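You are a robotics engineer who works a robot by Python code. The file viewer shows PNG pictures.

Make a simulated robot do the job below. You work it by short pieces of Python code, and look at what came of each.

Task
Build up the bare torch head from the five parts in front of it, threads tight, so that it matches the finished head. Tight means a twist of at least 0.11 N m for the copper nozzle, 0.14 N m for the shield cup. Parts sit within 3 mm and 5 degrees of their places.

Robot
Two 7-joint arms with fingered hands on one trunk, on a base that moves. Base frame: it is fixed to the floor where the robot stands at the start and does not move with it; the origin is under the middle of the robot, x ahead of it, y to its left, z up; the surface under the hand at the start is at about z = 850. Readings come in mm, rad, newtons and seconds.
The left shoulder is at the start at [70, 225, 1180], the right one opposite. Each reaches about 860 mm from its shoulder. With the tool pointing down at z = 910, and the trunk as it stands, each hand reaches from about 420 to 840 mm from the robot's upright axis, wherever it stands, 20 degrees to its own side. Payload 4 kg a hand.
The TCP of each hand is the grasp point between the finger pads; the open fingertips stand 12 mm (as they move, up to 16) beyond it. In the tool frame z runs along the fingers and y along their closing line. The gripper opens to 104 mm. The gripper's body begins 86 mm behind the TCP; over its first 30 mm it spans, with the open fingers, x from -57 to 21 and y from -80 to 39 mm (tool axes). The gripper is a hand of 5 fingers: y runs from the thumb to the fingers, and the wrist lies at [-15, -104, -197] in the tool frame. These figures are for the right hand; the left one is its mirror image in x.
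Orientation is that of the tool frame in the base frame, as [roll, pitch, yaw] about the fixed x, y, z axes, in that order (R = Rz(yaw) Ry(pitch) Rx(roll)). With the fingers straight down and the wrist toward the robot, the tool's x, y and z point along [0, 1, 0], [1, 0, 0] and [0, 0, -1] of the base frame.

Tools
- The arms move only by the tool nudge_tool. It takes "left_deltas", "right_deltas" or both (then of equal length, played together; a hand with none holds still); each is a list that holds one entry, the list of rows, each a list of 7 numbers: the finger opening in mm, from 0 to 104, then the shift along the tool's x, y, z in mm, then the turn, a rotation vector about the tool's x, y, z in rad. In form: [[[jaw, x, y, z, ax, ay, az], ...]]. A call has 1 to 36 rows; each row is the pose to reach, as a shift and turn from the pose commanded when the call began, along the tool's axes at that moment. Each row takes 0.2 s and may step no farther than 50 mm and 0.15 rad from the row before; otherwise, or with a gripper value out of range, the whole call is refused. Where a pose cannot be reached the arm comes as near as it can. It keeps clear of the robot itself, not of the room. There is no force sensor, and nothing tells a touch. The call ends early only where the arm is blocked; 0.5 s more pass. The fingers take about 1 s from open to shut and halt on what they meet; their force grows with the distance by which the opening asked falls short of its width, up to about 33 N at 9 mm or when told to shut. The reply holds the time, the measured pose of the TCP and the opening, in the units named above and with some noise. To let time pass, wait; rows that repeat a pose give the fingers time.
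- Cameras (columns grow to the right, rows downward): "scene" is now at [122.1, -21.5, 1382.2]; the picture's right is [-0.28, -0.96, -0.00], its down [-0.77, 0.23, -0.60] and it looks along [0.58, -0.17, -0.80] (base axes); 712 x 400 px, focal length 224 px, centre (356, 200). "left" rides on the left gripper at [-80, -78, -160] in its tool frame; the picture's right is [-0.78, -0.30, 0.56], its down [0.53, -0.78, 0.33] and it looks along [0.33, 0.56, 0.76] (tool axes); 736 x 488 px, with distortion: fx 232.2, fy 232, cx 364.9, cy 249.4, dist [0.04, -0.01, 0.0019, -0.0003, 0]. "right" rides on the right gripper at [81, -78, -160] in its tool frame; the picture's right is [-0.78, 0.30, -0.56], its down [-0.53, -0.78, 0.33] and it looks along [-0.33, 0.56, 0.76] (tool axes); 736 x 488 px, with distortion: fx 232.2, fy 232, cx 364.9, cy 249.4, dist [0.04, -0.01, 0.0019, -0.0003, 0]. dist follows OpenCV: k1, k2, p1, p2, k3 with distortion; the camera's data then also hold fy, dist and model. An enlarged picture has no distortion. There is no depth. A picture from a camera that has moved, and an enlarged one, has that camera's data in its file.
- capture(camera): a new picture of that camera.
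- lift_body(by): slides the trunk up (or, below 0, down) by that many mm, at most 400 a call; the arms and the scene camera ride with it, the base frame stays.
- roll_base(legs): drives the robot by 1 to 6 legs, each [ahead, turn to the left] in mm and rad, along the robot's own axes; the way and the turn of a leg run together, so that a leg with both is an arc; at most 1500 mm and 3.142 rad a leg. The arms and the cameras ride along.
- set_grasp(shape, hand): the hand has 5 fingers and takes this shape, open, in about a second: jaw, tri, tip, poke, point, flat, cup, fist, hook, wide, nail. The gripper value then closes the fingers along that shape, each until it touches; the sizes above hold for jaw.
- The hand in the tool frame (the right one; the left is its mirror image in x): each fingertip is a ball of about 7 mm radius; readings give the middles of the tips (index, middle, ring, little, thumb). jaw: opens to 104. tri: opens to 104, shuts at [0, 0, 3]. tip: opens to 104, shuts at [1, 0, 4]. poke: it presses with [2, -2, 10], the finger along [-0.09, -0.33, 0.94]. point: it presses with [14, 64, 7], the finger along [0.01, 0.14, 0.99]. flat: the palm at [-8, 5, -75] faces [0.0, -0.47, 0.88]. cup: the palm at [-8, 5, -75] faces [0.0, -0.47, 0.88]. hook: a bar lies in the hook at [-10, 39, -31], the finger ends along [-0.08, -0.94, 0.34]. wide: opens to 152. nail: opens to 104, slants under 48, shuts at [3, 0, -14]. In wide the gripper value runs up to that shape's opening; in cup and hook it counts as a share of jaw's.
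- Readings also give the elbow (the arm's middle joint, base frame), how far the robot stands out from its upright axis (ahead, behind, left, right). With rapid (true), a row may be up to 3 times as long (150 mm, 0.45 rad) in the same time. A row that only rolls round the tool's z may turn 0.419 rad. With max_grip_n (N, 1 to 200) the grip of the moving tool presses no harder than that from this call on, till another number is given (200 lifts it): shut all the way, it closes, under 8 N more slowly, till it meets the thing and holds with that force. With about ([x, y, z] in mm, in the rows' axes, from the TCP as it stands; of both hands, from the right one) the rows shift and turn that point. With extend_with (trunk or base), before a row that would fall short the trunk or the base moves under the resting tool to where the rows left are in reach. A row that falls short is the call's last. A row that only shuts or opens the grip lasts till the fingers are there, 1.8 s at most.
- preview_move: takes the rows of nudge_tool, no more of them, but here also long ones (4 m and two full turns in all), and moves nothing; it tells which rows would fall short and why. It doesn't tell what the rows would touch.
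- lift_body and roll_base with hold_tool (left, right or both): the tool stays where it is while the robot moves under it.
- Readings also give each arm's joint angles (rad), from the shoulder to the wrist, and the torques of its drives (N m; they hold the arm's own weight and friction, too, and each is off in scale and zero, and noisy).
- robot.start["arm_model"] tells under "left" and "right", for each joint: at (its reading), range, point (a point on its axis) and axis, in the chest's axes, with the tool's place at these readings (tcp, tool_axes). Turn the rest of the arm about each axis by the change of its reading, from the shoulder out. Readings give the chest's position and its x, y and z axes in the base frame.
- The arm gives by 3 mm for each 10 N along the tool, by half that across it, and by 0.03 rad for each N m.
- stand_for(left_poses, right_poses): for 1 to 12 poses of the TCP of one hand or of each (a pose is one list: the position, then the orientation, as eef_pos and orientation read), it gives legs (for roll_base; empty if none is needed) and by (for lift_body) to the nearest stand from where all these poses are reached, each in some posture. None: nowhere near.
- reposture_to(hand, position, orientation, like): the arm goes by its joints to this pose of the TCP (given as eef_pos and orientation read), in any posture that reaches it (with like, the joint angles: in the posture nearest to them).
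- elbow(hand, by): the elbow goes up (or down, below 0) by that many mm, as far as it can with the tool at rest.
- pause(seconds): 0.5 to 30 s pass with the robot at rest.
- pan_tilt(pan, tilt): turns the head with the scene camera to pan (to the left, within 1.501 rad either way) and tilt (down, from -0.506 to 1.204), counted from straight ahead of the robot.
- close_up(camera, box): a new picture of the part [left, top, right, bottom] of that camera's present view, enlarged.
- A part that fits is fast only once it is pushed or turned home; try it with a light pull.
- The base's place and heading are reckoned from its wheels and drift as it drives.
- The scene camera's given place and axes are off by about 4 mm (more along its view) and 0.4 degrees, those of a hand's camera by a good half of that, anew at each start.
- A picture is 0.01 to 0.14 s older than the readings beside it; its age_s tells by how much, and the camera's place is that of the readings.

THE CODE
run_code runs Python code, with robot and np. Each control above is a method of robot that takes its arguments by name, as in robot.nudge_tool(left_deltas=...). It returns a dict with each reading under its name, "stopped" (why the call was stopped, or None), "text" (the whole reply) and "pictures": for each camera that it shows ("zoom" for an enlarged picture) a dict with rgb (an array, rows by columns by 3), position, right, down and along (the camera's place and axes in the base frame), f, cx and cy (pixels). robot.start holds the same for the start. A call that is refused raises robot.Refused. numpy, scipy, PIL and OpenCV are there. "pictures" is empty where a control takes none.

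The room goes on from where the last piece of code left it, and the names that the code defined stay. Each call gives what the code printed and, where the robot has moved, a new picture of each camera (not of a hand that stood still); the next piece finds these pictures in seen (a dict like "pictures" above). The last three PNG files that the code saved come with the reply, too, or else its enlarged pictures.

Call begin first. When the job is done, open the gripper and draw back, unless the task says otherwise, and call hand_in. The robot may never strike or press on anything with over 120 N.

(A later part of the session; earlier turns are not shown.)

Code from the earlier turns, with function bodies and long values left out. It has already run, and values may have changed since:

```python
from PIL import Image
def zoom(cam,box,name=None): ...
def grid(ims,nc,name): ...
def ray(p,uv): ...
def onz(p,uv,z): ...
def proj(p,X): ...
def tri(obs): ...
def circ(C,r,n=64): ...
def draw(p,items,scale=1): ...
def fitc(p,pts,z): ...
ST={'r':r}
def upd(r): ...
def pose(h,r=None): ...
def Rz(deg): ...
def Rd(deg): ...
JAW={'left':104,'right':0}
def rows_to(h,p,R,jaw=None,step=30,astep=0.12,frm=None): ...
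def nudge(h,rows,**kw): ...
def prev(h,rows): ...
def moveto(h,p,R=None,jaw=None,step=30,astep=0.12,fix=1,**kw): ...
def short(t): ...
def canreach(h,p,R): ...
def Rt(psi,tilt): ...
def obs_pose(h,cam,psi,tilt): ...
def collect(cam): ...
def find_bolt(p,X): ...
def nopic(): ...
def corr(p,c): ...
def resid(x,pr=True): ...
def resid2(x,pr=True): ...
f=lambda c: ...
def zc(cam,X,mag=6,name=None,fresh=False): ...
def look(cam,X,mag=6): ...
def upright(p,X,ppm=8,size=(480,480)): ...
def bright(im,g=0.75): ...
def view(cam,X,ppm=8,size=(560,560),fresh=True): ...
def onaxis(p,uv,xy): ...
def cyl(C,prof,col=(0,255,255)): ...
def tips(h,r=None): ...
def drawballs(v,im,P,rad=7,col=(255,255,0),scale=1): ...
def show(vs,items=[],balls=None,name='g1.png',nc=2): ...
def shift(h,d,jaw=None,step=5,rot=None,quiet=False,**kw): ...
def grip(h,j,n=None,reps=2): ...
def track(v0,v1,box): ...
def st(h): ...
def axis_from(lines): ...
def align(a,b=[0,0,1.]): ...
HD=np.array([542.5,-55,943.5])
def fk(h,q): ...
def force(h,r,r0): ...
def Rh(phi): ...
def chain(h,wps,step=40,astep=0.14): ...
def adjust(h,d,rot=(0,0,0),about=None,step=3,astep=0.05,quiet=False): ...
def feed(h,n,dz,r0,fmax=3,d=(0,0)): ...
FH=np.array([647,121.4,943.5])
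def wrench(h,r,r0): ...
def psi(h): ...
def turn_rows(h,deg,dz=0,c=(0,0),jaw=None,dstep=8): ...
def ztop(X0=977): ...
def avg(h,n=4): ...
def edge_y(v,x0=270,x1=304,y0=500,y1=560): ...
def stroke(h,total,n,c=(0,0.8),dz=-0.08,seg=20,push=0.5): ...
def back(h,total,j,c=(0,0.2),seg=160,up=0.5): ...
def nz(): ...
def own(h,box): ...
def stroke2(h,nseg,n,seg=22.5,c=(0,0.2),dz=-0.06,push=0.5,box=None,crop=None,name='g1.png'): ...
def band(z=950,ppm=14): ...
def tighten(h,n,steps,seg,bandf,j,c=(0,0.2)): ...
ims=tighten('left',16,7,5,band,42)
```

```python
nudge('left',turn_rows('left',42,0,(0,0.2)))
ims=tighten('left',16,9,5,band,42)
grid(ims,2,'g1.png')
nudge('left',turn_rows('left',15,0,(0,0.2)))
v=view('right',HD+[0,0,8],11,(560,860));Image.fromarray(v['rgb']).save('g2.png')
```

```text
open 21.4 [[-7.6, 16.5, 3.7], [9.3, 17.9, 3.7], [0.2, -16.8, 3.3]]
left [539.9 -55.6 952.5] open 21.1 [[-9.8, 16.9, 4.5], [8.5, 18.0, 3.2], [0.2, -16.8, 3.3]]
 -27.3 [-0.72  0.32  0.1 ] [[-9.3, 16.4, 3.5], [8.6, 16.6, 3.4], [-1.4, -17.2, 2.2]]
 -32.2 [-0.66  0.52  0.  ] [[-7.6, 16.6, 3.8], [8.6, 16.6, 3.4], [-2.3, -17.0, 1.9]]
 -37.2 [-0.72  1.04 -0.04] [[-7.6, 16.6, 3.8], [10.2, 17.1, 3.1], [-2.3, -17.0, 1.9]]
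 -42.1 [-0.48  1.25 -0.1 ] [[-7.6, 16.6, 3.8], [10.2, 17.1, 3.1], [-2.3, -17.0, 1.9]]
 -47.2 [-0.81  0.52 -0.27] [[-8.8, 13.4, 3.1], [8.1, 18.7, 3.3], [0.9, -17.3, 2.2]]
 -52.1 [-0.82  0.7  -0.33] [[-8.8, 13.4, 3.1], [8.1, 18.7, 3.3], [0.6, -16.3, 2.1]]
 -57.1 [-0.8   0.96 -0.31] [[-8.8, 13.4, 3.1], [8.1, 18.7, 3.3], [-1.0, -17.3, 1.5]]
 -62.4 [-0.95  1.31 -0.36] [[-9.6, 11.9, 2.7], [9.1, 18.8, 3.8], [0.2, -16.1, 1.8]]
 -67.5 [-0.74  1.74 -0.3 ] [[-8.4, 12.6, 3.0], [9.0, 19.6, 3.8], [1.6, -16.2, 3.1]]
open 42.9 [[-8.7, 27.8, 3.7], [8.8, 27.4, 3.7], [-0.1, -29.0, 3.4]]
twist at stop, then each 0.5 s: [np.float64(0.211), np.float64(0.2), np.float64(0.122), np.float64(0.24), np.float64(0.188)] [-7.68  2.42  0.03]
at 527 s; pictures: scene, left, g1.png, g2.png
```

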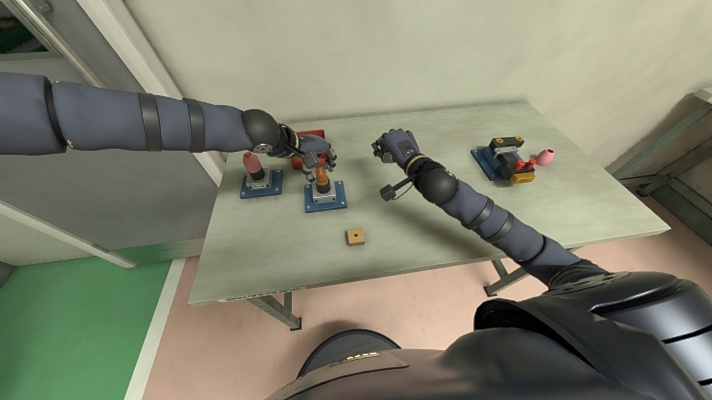

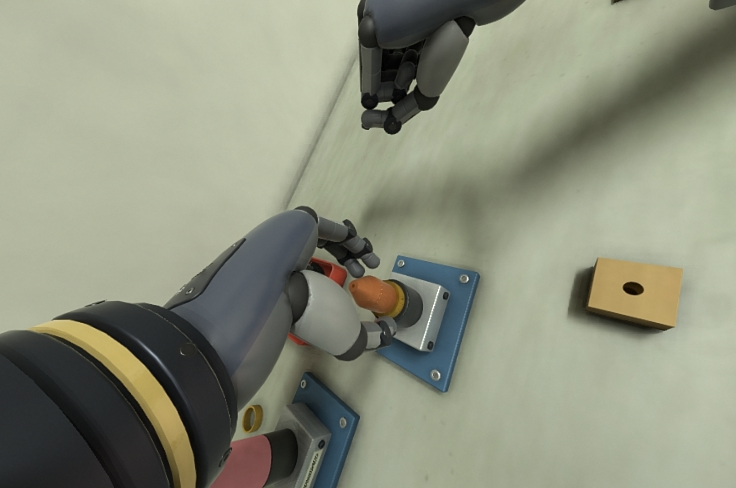

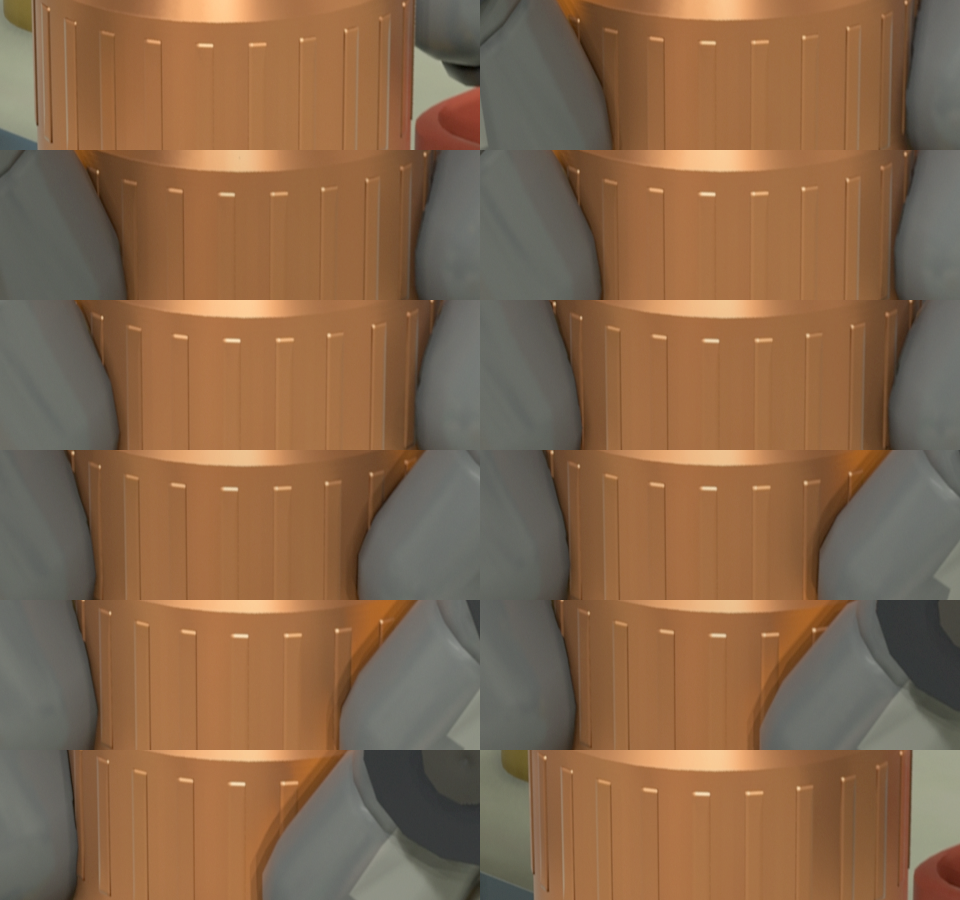

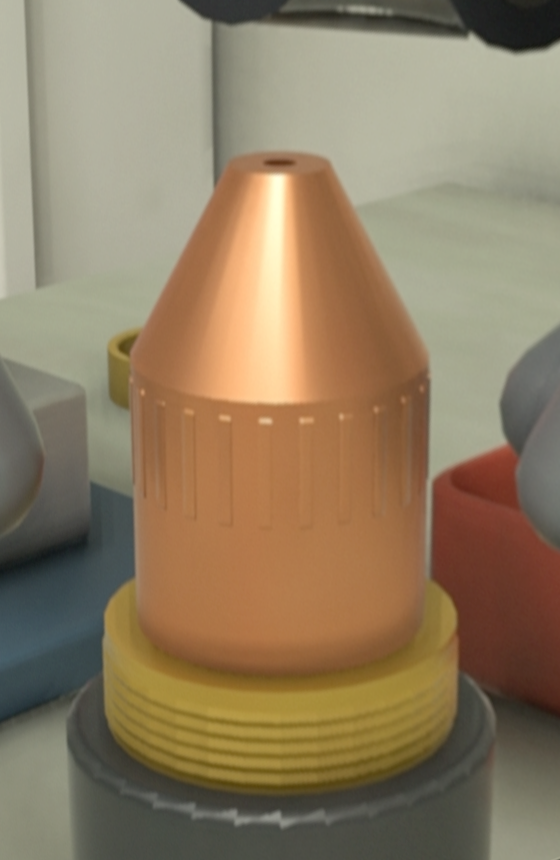

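```python
print('top',onaxis(v,(280,162),HD),'body',onaxis(v,(281,715),HD))
shift('left',[0,0,70],step=10)
RL=Rd(-25);RG=np.array([769,143,850.5])
rows=chain('left',[([600,20,1060],RL),([769,143,1040],RL),([769,143,915],RL),([769,143,862],RL)],step=30);print(short(prev('left',rows)['text']))
JAW['left']=50
nudge('left',chain('left',[([600,20,1060],RL),([769,143,1040],RL)],step=30))
moveto('left',[769,143,925],RL,fix=0,step=15);upd(robot.pause(seconds=0.5));st('left')
vs=[view(c,RG+[0,0,6],8) for c in ['left','right']]
show(vs,cyl(RG,[(0,16),(12,16),(12,14)]),'left')
```

```text
top [542.5  -55.   976.36] body [542.56 -55.08 922.63]
left at [ 540.6  -56.3 1024.5] moved [ 0.   0.4 71.3] open 42.9
every row is in reach
left at [767.4 141.2 926.3] err [-1.6 -1.8  1.3] rot err [ 0.25 -0.01  0.26] open 49.0
left [767.5 141.4 926.4] open 49.0 [[-7.6, 31.5, 4.1], [8.9, 31.6, 3.6], [0.2, -33.0, 3.2]]
at 534 s; pictures: scene, left, g1.png
```

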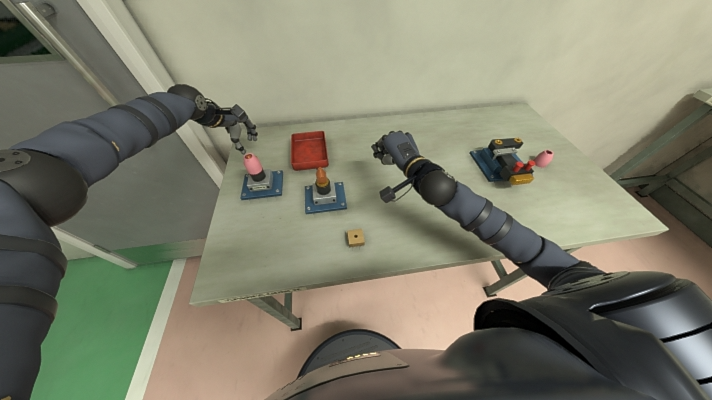

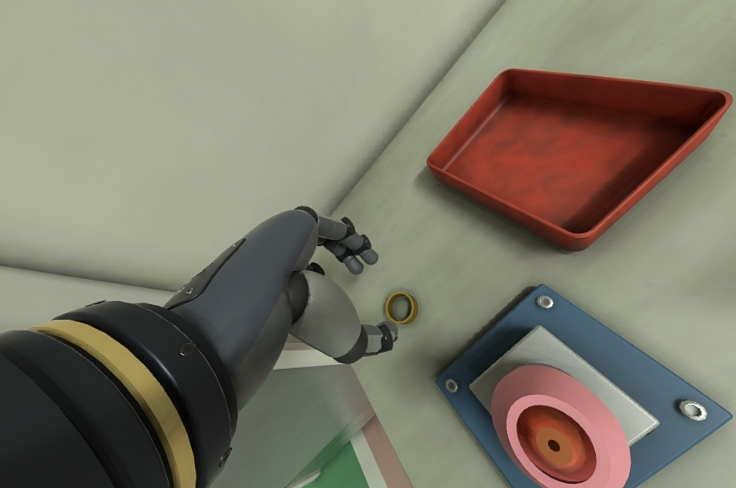

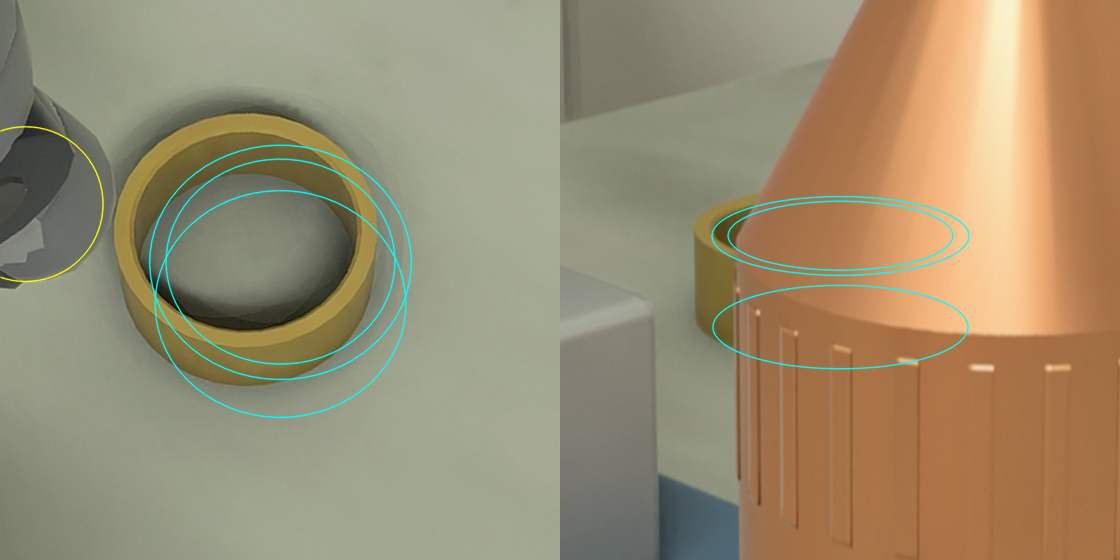

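```python
a=onz(vs[0],(245,229),862.3);print(a)
Image.fromarray(bright(zoom('left',[490,380,620,488])['rgb'],0.6)).save('g2.png')
RG=np.array([a[0],a[1],850.3])
tgt=RG+[0,0,13]-RL@[0,0.2,0]
r0=moveto('left',tgt+[0,0,20],RL,fix=0,step=8)
r=moveto('left',tgt+[0,0,3],RL,fix=0,step=4);print(force('left',r,r0))
vs=[view('left',RG+[0,0,6],6),view('scene',FH+[50,0,30],2.5)]
show(vs,cyl(RG,[(0,16),(12,16),(12,14)]),'left')
```

```text
[771.31 148.55 862.3 ]
left at [772.  151.7 882.6] err [ 0.87  3.07 -0.7 ] rot err [-0.27  0.09  0.26] open 49.0
left at [771.1 147.7 868.6] err [-0.03 -0.93  2.3 ] rot err [-0.24  0.15 -0.31] open 49.0
[ 1.35 -0.32 -0.67]
at 537 s; pictures: scene, left, g2.png, g1.png
```

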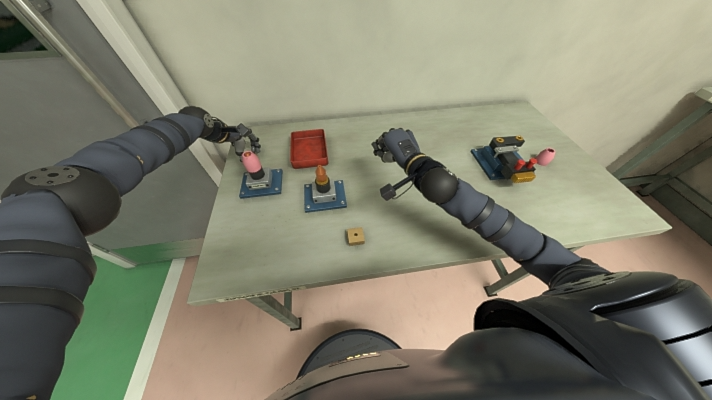

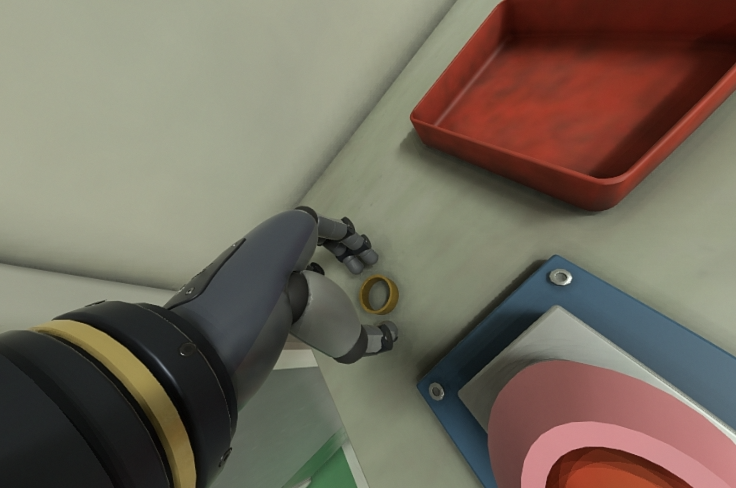

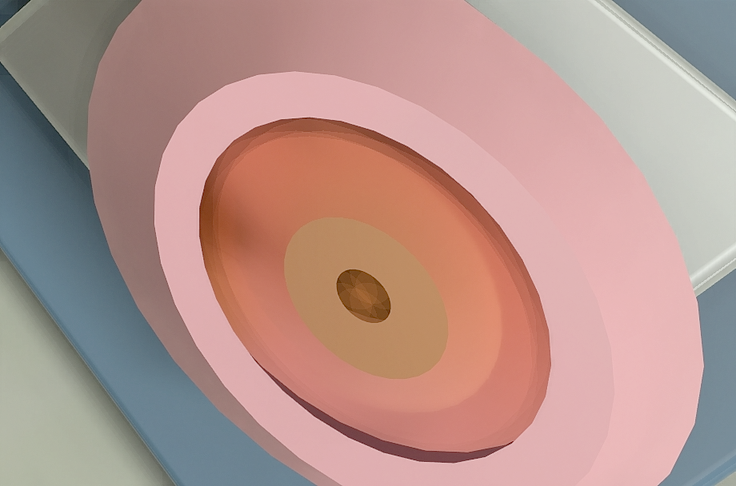

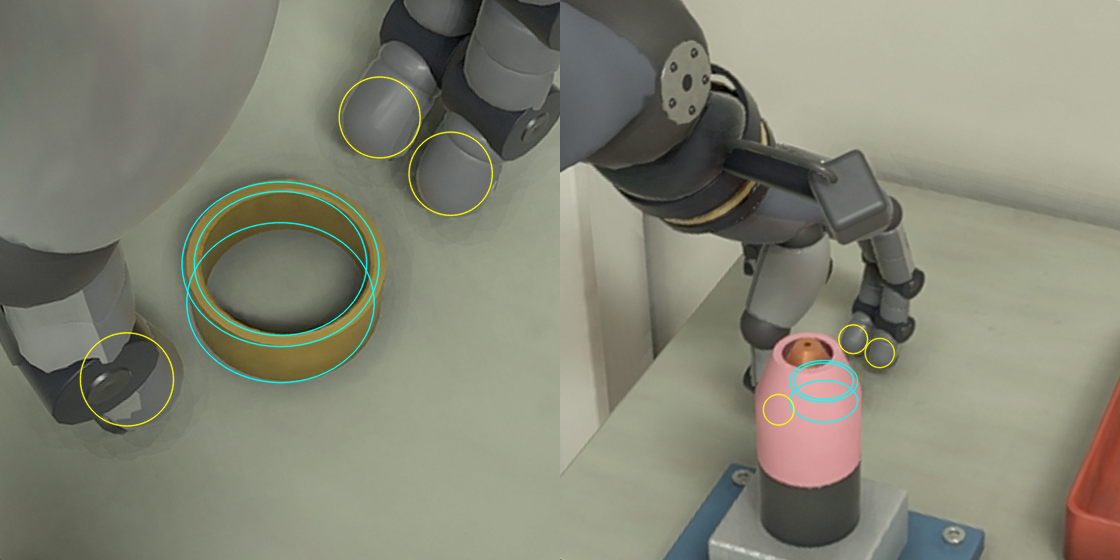

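```python
r0=shift('left',[0.2,0.7,-2])
feed('left',7,1.2,r0,2.2)
r0=shift('left',[0,0,1.8])
grip('left',0,5,1);r=upd(robot.pause(seconds=0.7));st('left');print(force('left',r,r0))
vs=[view('left',RG+[0,0,6],7)]
shift('left',[0,0,8],step=4);upd(robot.pause(seconds=3));st('left')
vs+=[view('left',RG+[0,0,14],7)]
show(vs,[],None)
```

```text
left at [772.3 147.7 864.8] moved [ 1.2  0.  -3.8] open 49.0
[770.5 148.1 864.1] F [ 1.14 -0.71 -1.8 ]
left at [771.2 148.1 866.1] moved [0.7 0.  2. ] open 49.0
open 25.3 [[-9.1, 17.8, 4.1], [8.9, 18.7, 3.9], [0.4, -23.9, 2.7]]
left [771.2 148.2 866.3] open 24.9 [[-9.1, 17.8, 4.1], [8.9, 18.7, 3.9], [0.6, -23.6, 2.5]]
[-0.99  0.69  1.52]
left at [770.3 148.5 874.2] moved [-0.9  0.3  7.9] open 25.1
left [770.3 148.4 873.8] open 25.7 [[-9.1, 17.8, 4.1], [8.7, 17.7, 4.2], [0.6, -23.6, 2.5]]
at 545 s; pictures: scene, left, g1.png
```

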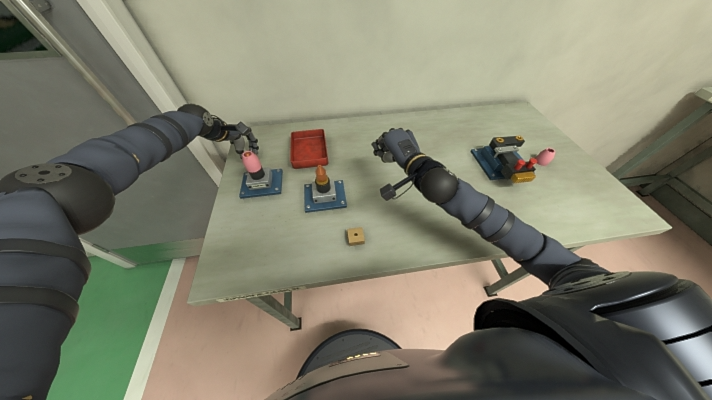

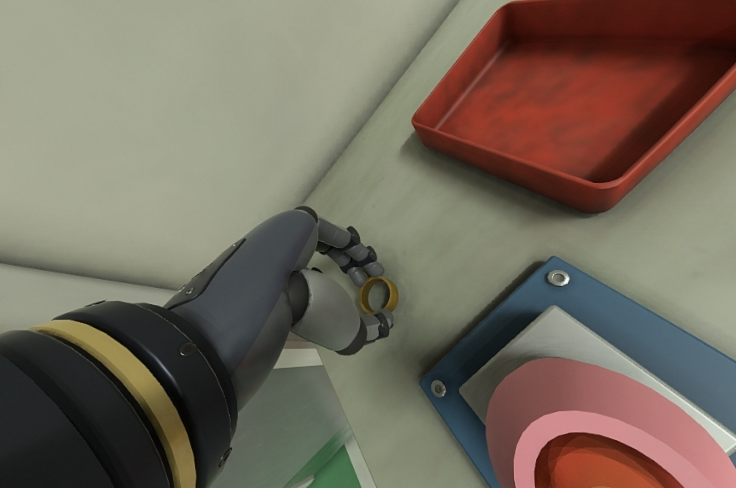

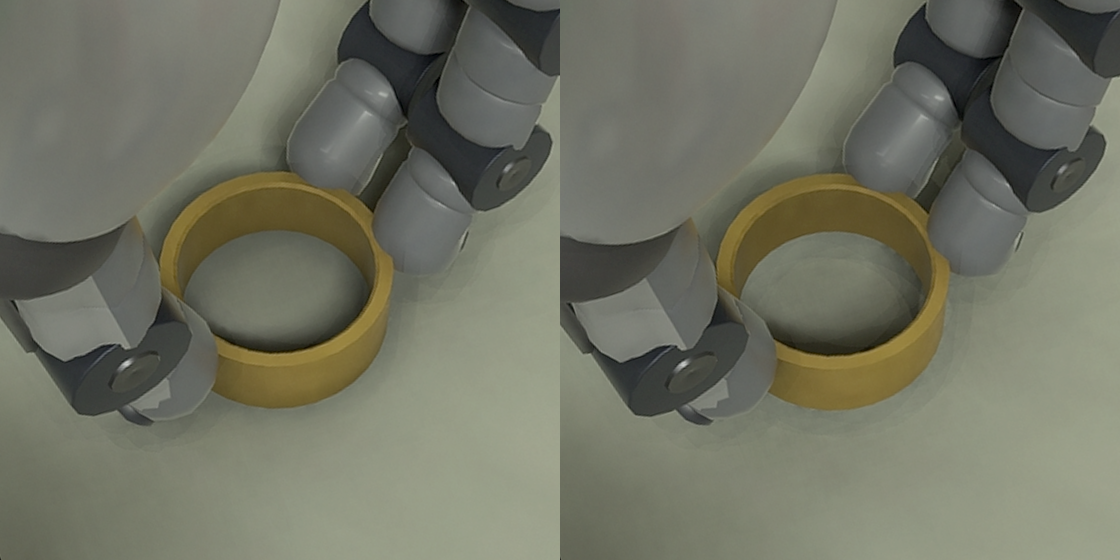

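```python
def feedz(h,n,dz,r0,fmax=3,d=(0,0)):
    for k in range(n):
        r=shift(h,[d[0] if k==0 else 0,d[1] if k==0 else 0,-dz],quiet=True);F=force(h,r,r0);print(pose(h)[0],'F',F)
        if F[2]>fmax or np.linalg.norm(F[:2])>fmax+3: return False
    return True
shift('left',[0,0,-7.7],step=2)
grip('left',44,reps=3);r0=avg('left',2)
feedz('left',7,1.2,r0,2.2)
r0=shift('left',[0,0,1.8])
vs=[view('left',RG+[0,0,6],7)]
grip('left',0,5,1);r=upd(robot.pause(seconds=0.7));st('left');print(force('left',r,r0))
vs+=[view('left',RG+[0,0,6],7)]
shift('left',[0,0,8],step=4);upd(robot.pause(seconds=3));st('left')
vs+=[view('left',RG+[0,0,14],7)]
show(vs,[],None,nc=3)
```

```text
left at [770.7 149.3 865.6] moved [ 0.4  0.9 -8.2] open 25.7
open 43.3 [[-8.6, 28.7, 3.7], [8.0, 28.9, 5.0], [-0.1, -31.5, 2.5]]
[771.9 149.9 864.3] F [ 0.    0.19 -0.27]
[770.2 147.9 862.8] F [ 0.21 -0.11 -0.19]
[772.3 148.5 863.2] F [-0.12 -0.1   0.52]
[772.3 148.5 862.8] F [ 0.76 -0.08  1.21]
[772.1 148.8 862.7] F [0.2  0.76 3.12]
left at [772.1 148.7 862.7] moved [ 0.  -0.1  0. ] open 44.6
open 32.0 [[-8.8, 24.0, 4.3], [9.2, 20.3, 4.5], [-1.5, -23.4, 3.1]]
left [772.  148.8 863. ] open 25.8 [[-8.1, 19.6, 4.6], [9.1, 18.6, 4.6], [0.1, -22.3, 3.0]]
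[ 0.11 -0.03  0.39]
left at [770.7 149.  869.5] moved [-1.3  0.2  6.5] open 24.8
left [770.8 149.2 869.7] open 23.5 [[-8.1, 19.6, 4.6], [9.2, 18.1, 4.1], [0.5, -21.8, 2.5]]
at 557 s; pictures: scene, left, g1.png
```

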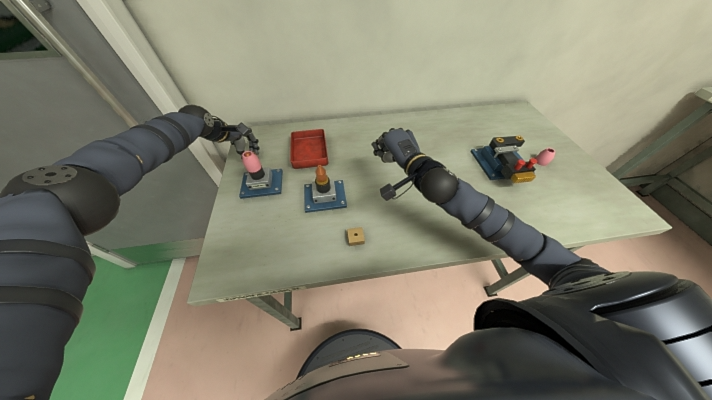

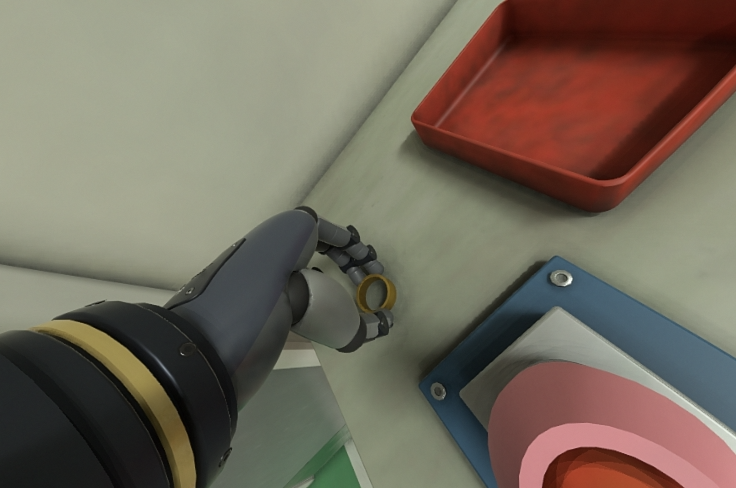

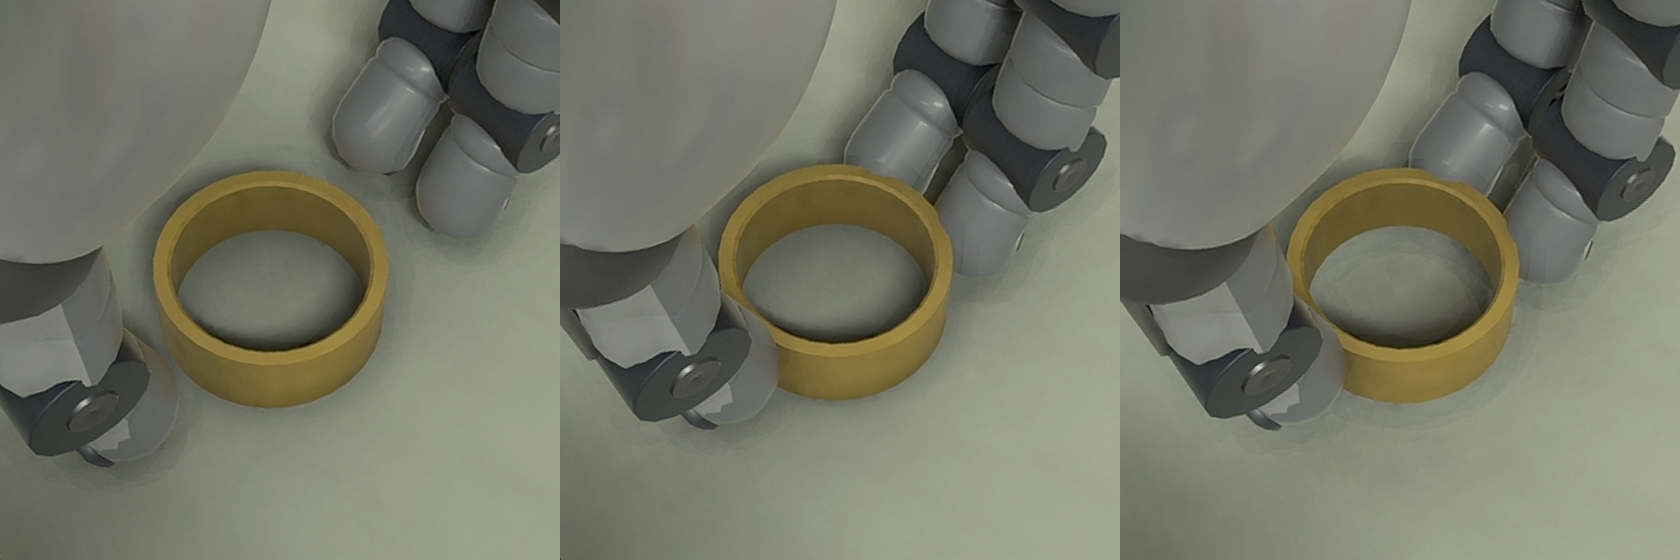

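```python
nudge('left',chain('left',[([771,148,1030],RL)],step=15))
RL2=Rd(-50)
tgt=np.array([541.3,-54.6,996])-RL2@[0,-0.5,0]
nudge('left',chain('left',[([620,0,1035],RL2),(tgt+[0,0,20],RL2)],step=20))
moveto('left',tgt,RL2,fix=0,step=5);st('left')
vs=[view(c,HD+[0,0,30],7,(560,700)) for c in ['right','left','scene']]
show(vs,[],None,nc=3)
```

```text
left at [543.1 -56.  996.8] err [ 1.48 -1.02  0.8 ] rot err [ 0.16 -0.24  0.16] open 24.6
left [543.1 -56.  996.8] open 24.6 [[-8.1, 19.6, 4.6], [9.2, 18.1, 4.1], [-0.8, -22.9, 2.6]]
at 564 s; pictures: scene, left, g1.png
```

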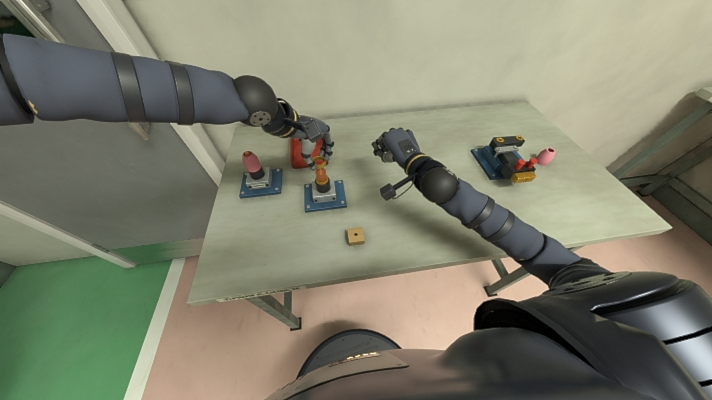

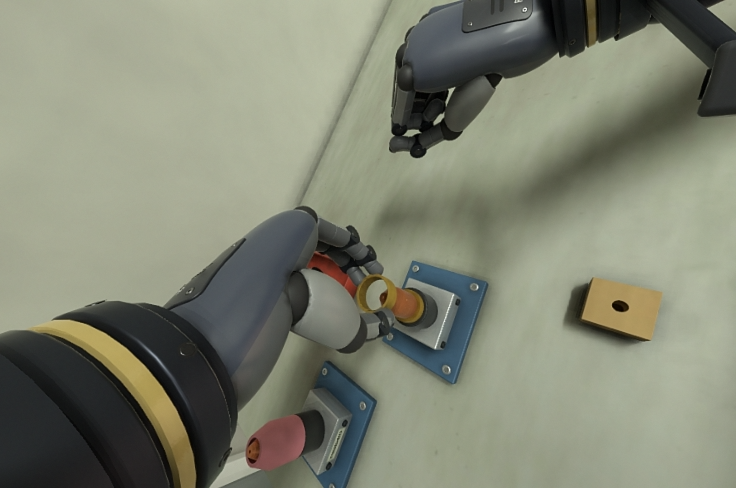

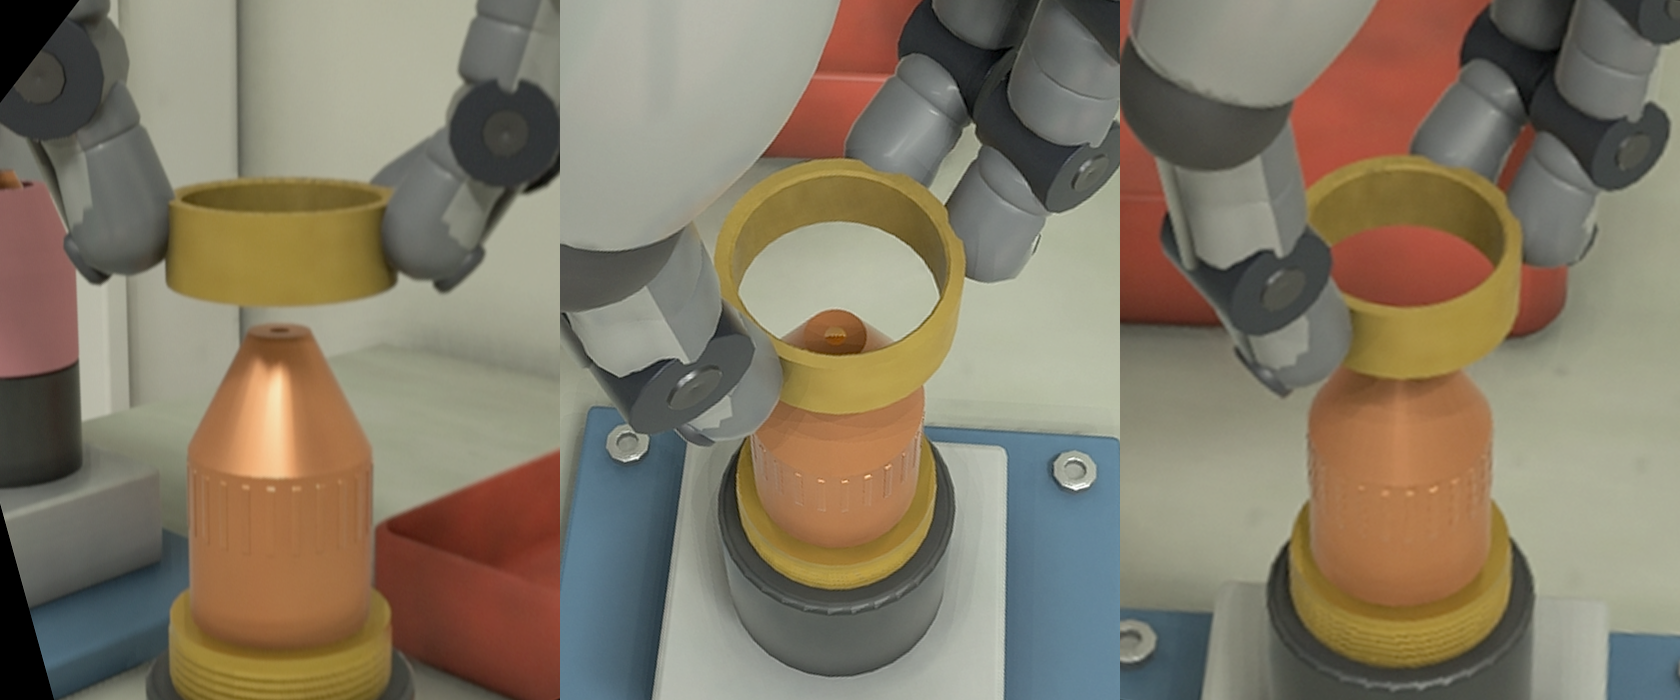

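```python
r0=shift('left',[0.5,0.75,-20],step=4)
vs=[view(c,HD+[0,0,18],7,(560,600)) for c in ['right','left','scene']]
ok=feedz('left',8,2,r0,2.5)
vs+=[view(c,HD+[0,0,10],7,(560,600)) for c in ['right','left','scene']]
show(vs,[],None,nc=3)
```

```text
left at [544.2 -55.4 978.2] moved [  1.1   0.6 -18.6] open 25.3
[544.9 -55.9 975.3] F [0.2  0.37 0.42]
[545.1 -54.8 973.8] F [ 0.   -0.35  0.06]
[544.9 -55.8 970.1] F [-0.25  0.07  0.97]
[543.8 -55.5 968.8] F [-1.57  0.98  2.16]
[543.8 -55.7 967. ] F [-0.48 -0.19  1.01]
[544.1 -55.8 965. ] F [-0.57  0.11  0.49]
[545.6 -55.6 962.2] F [ 0.41 -0.32 -0.44]
[543.4 -54.4 960.9] F [-0.32 -0.72  0.21]
at 570 s; pictures: scene, left, g1.png
```

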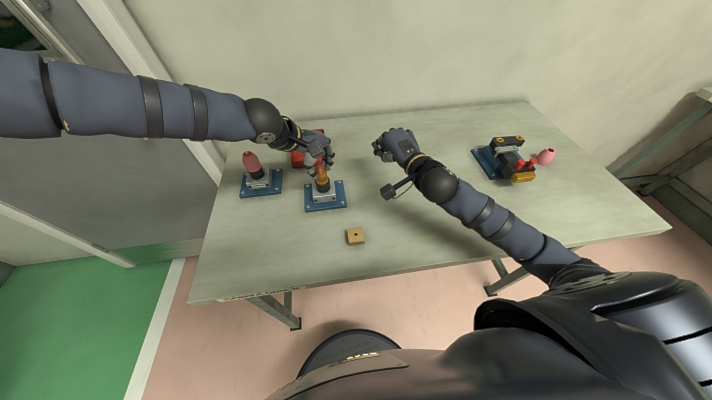

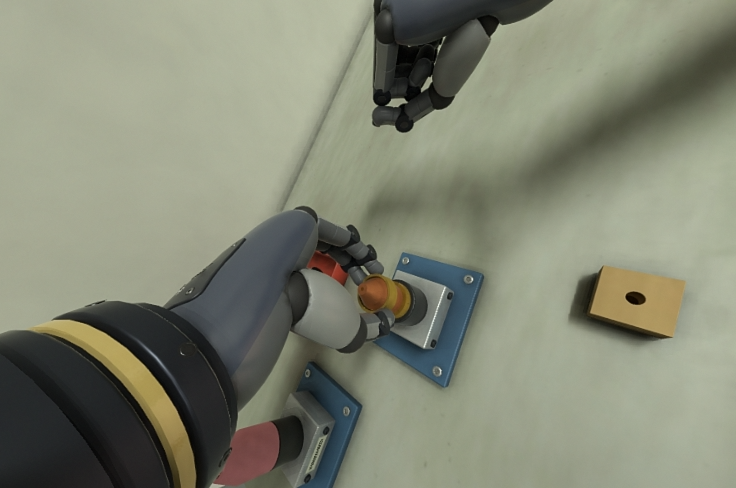

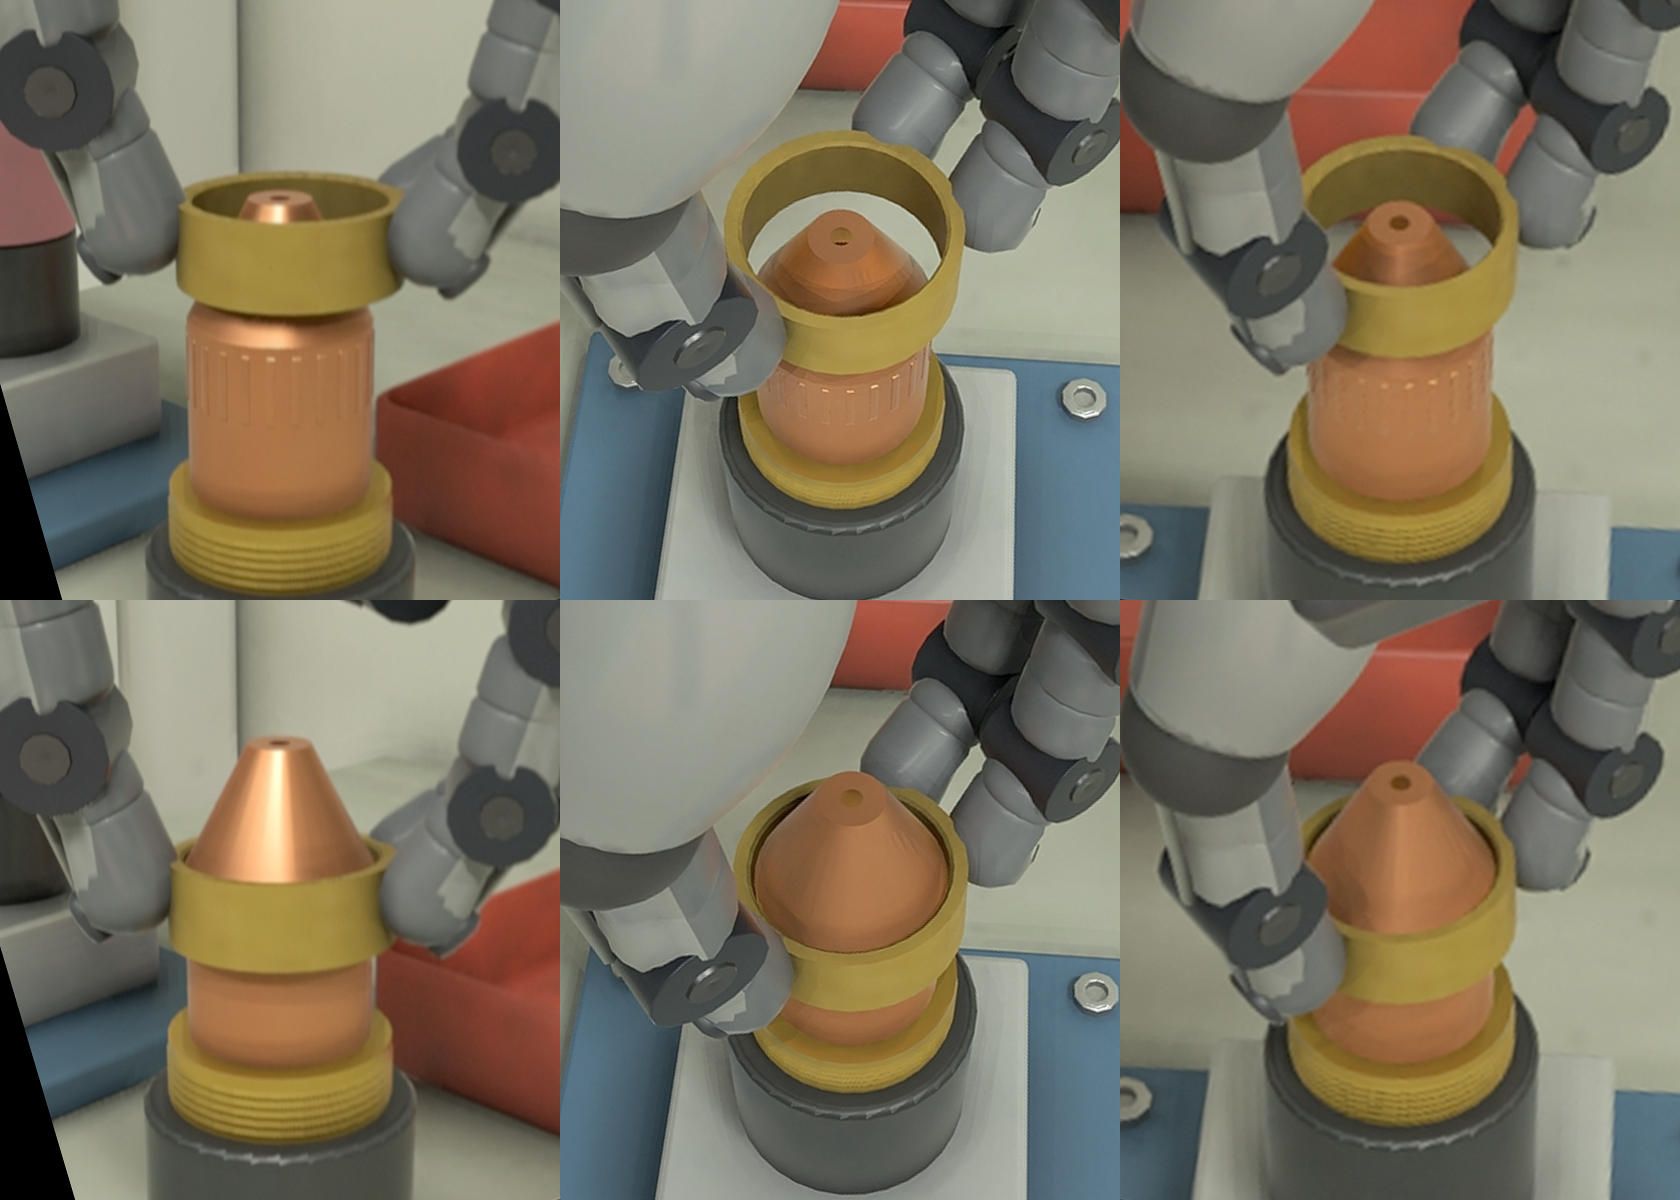

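```python
ok=feedz('left',10,1.7,r0,3,(-0.3,0))
vs=[view(c,HD+[0,0,8],7,(560,600)) for c in ['right','left','scene']]
grip('left',48,reps=3);robot.pause(seconds=0.5)
shift('left',[0,0,80],step=10)
vs+=[view(c,HD+[0,0,8],7,(560,600)) for c in ['right','left','scene']]
show(vs,[],None,nc=3)
```

```text
[544.2 -55.4 960.2] F [-1.26  0.46  1.44]
[544.  -54.8 958.5] F [-0.15  0.24  1.4 ]
[544.9 -55.1 956.9] F [-0.63  0.16  0.69]
[543.2 -54.1 954.3] F [ 0.19 -0.57 -0.66]
[544.1 -55.3 952.6] F [ 0.26 -1.2  -0.48]
[545.3 -55.  949.7] F [-0.24 -0.26  0.1 ]
[543.7 -53.9 949.7] F [-0.92  0.45  1.16]
[543.2 -55.9 947.3] F [-0.45  1.1   1.38]
[542.9 -55.8 945.7] F [-1.93  1.23  1.57]
[542.8 -55.8 945.3] F [-0.12  0.06  0.9 ]
open 47.7 [[-9.4, 31.1, 5.0], [8.8, 30.6, 3.6], [-0.8, -31.2, 3.3]]
left at [ 544.7  -54.7 1024.3] moved [ 1.6  0.7 79.8] open 47.7
at 580 s; pictures: scene, left, g1.png
```

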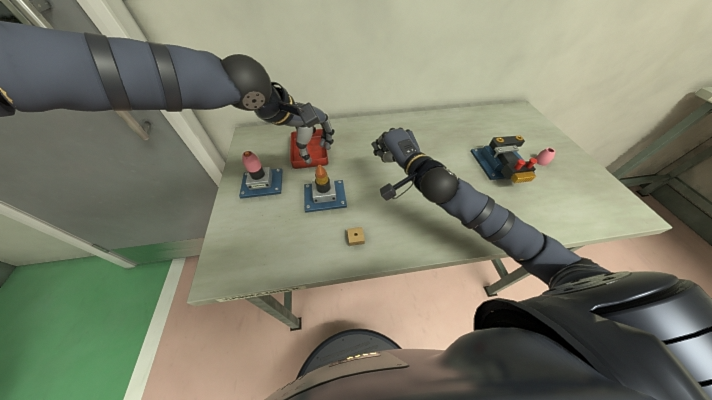

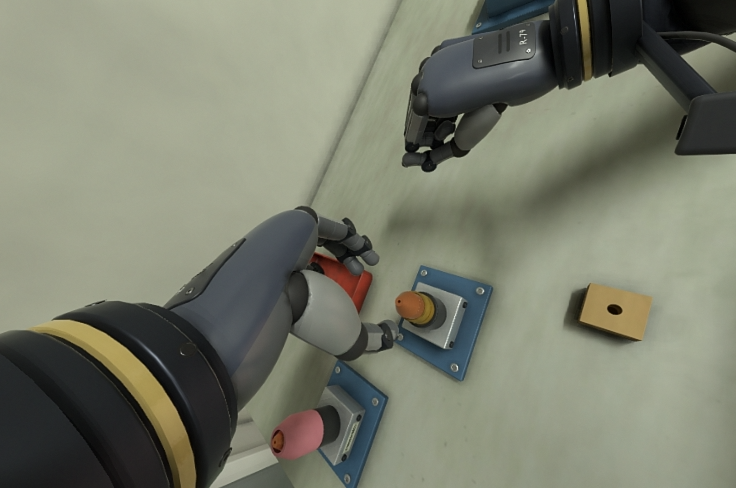

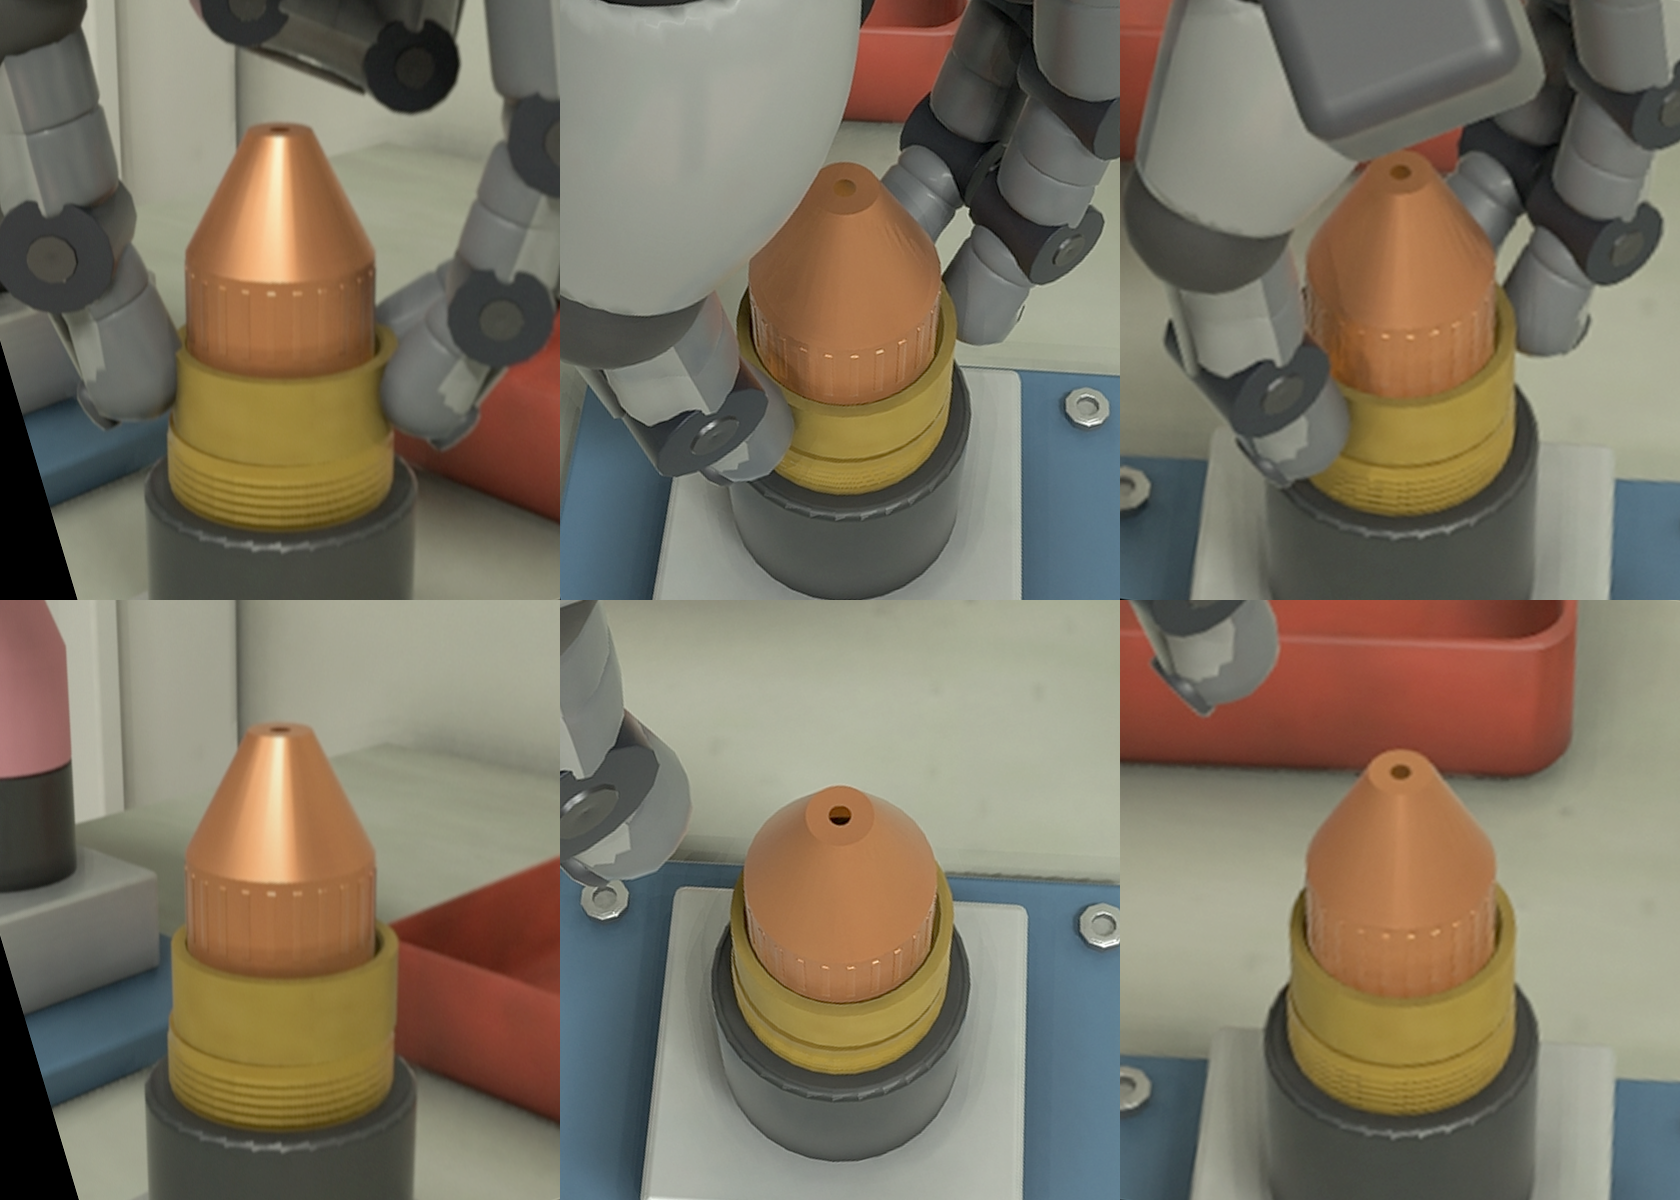

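```python
moveto('left',[530,90,1060],Rt(-25,20),fix=0)
upd(robot.set_grasp(shape='fist',hand='left'));JAW['left']=0
p,Rl=obs_pose('left',[390,60,1025],-8,45)
moveto('left',p,Rl,fix=0)
RR=Rd(-45)
rows=chain('right',[([520,-300,1080],Rt(0,20)),([482,-783,1050],RR)],step=35);print(len(rows),short(prev('right',rows)['text']))
nudge('right',rows)
upd(robot.set_grasp(shape='tri',hand='right'));grip('right',62,reps=3);upd(robot.pause(seconds=0.5));st('right')
CP=np.array([482,-785,850.3])
vs=[view('right',CP+[0,50,30],2.5,(700,700)),view('scene',CP+[0,50,30],2.5,(700,700))]
show(vs,cyl(CP,[(0,20),(31,20),(50,12.6)]),'right')
```

```text
left at [ 530.3   87.3 1059. ] err [ 0.3 -2.7 -1. ] rot err [-0.2   0.12 -0.08] open 47.7
left at [567.9 118.5 969.3] err [0.11 2.7  2.28] rot err [-0.11  0.06  0.28] open 0.2
19 every row is in reach
open 62.9 [[9.4, 37.6, 3.6], [-9.3, 38.3, 4.2], [0.3, -37.9, 3.0]]
right [ 482.7 -781.5 1046.8] open 62.9 [[9.4, 37.6, 3.6], [-9.3, 38.3, 4.2], [0.3, -37.9, 3.0]]
at 593 s; pictures: scene, right, left, g1.png
```

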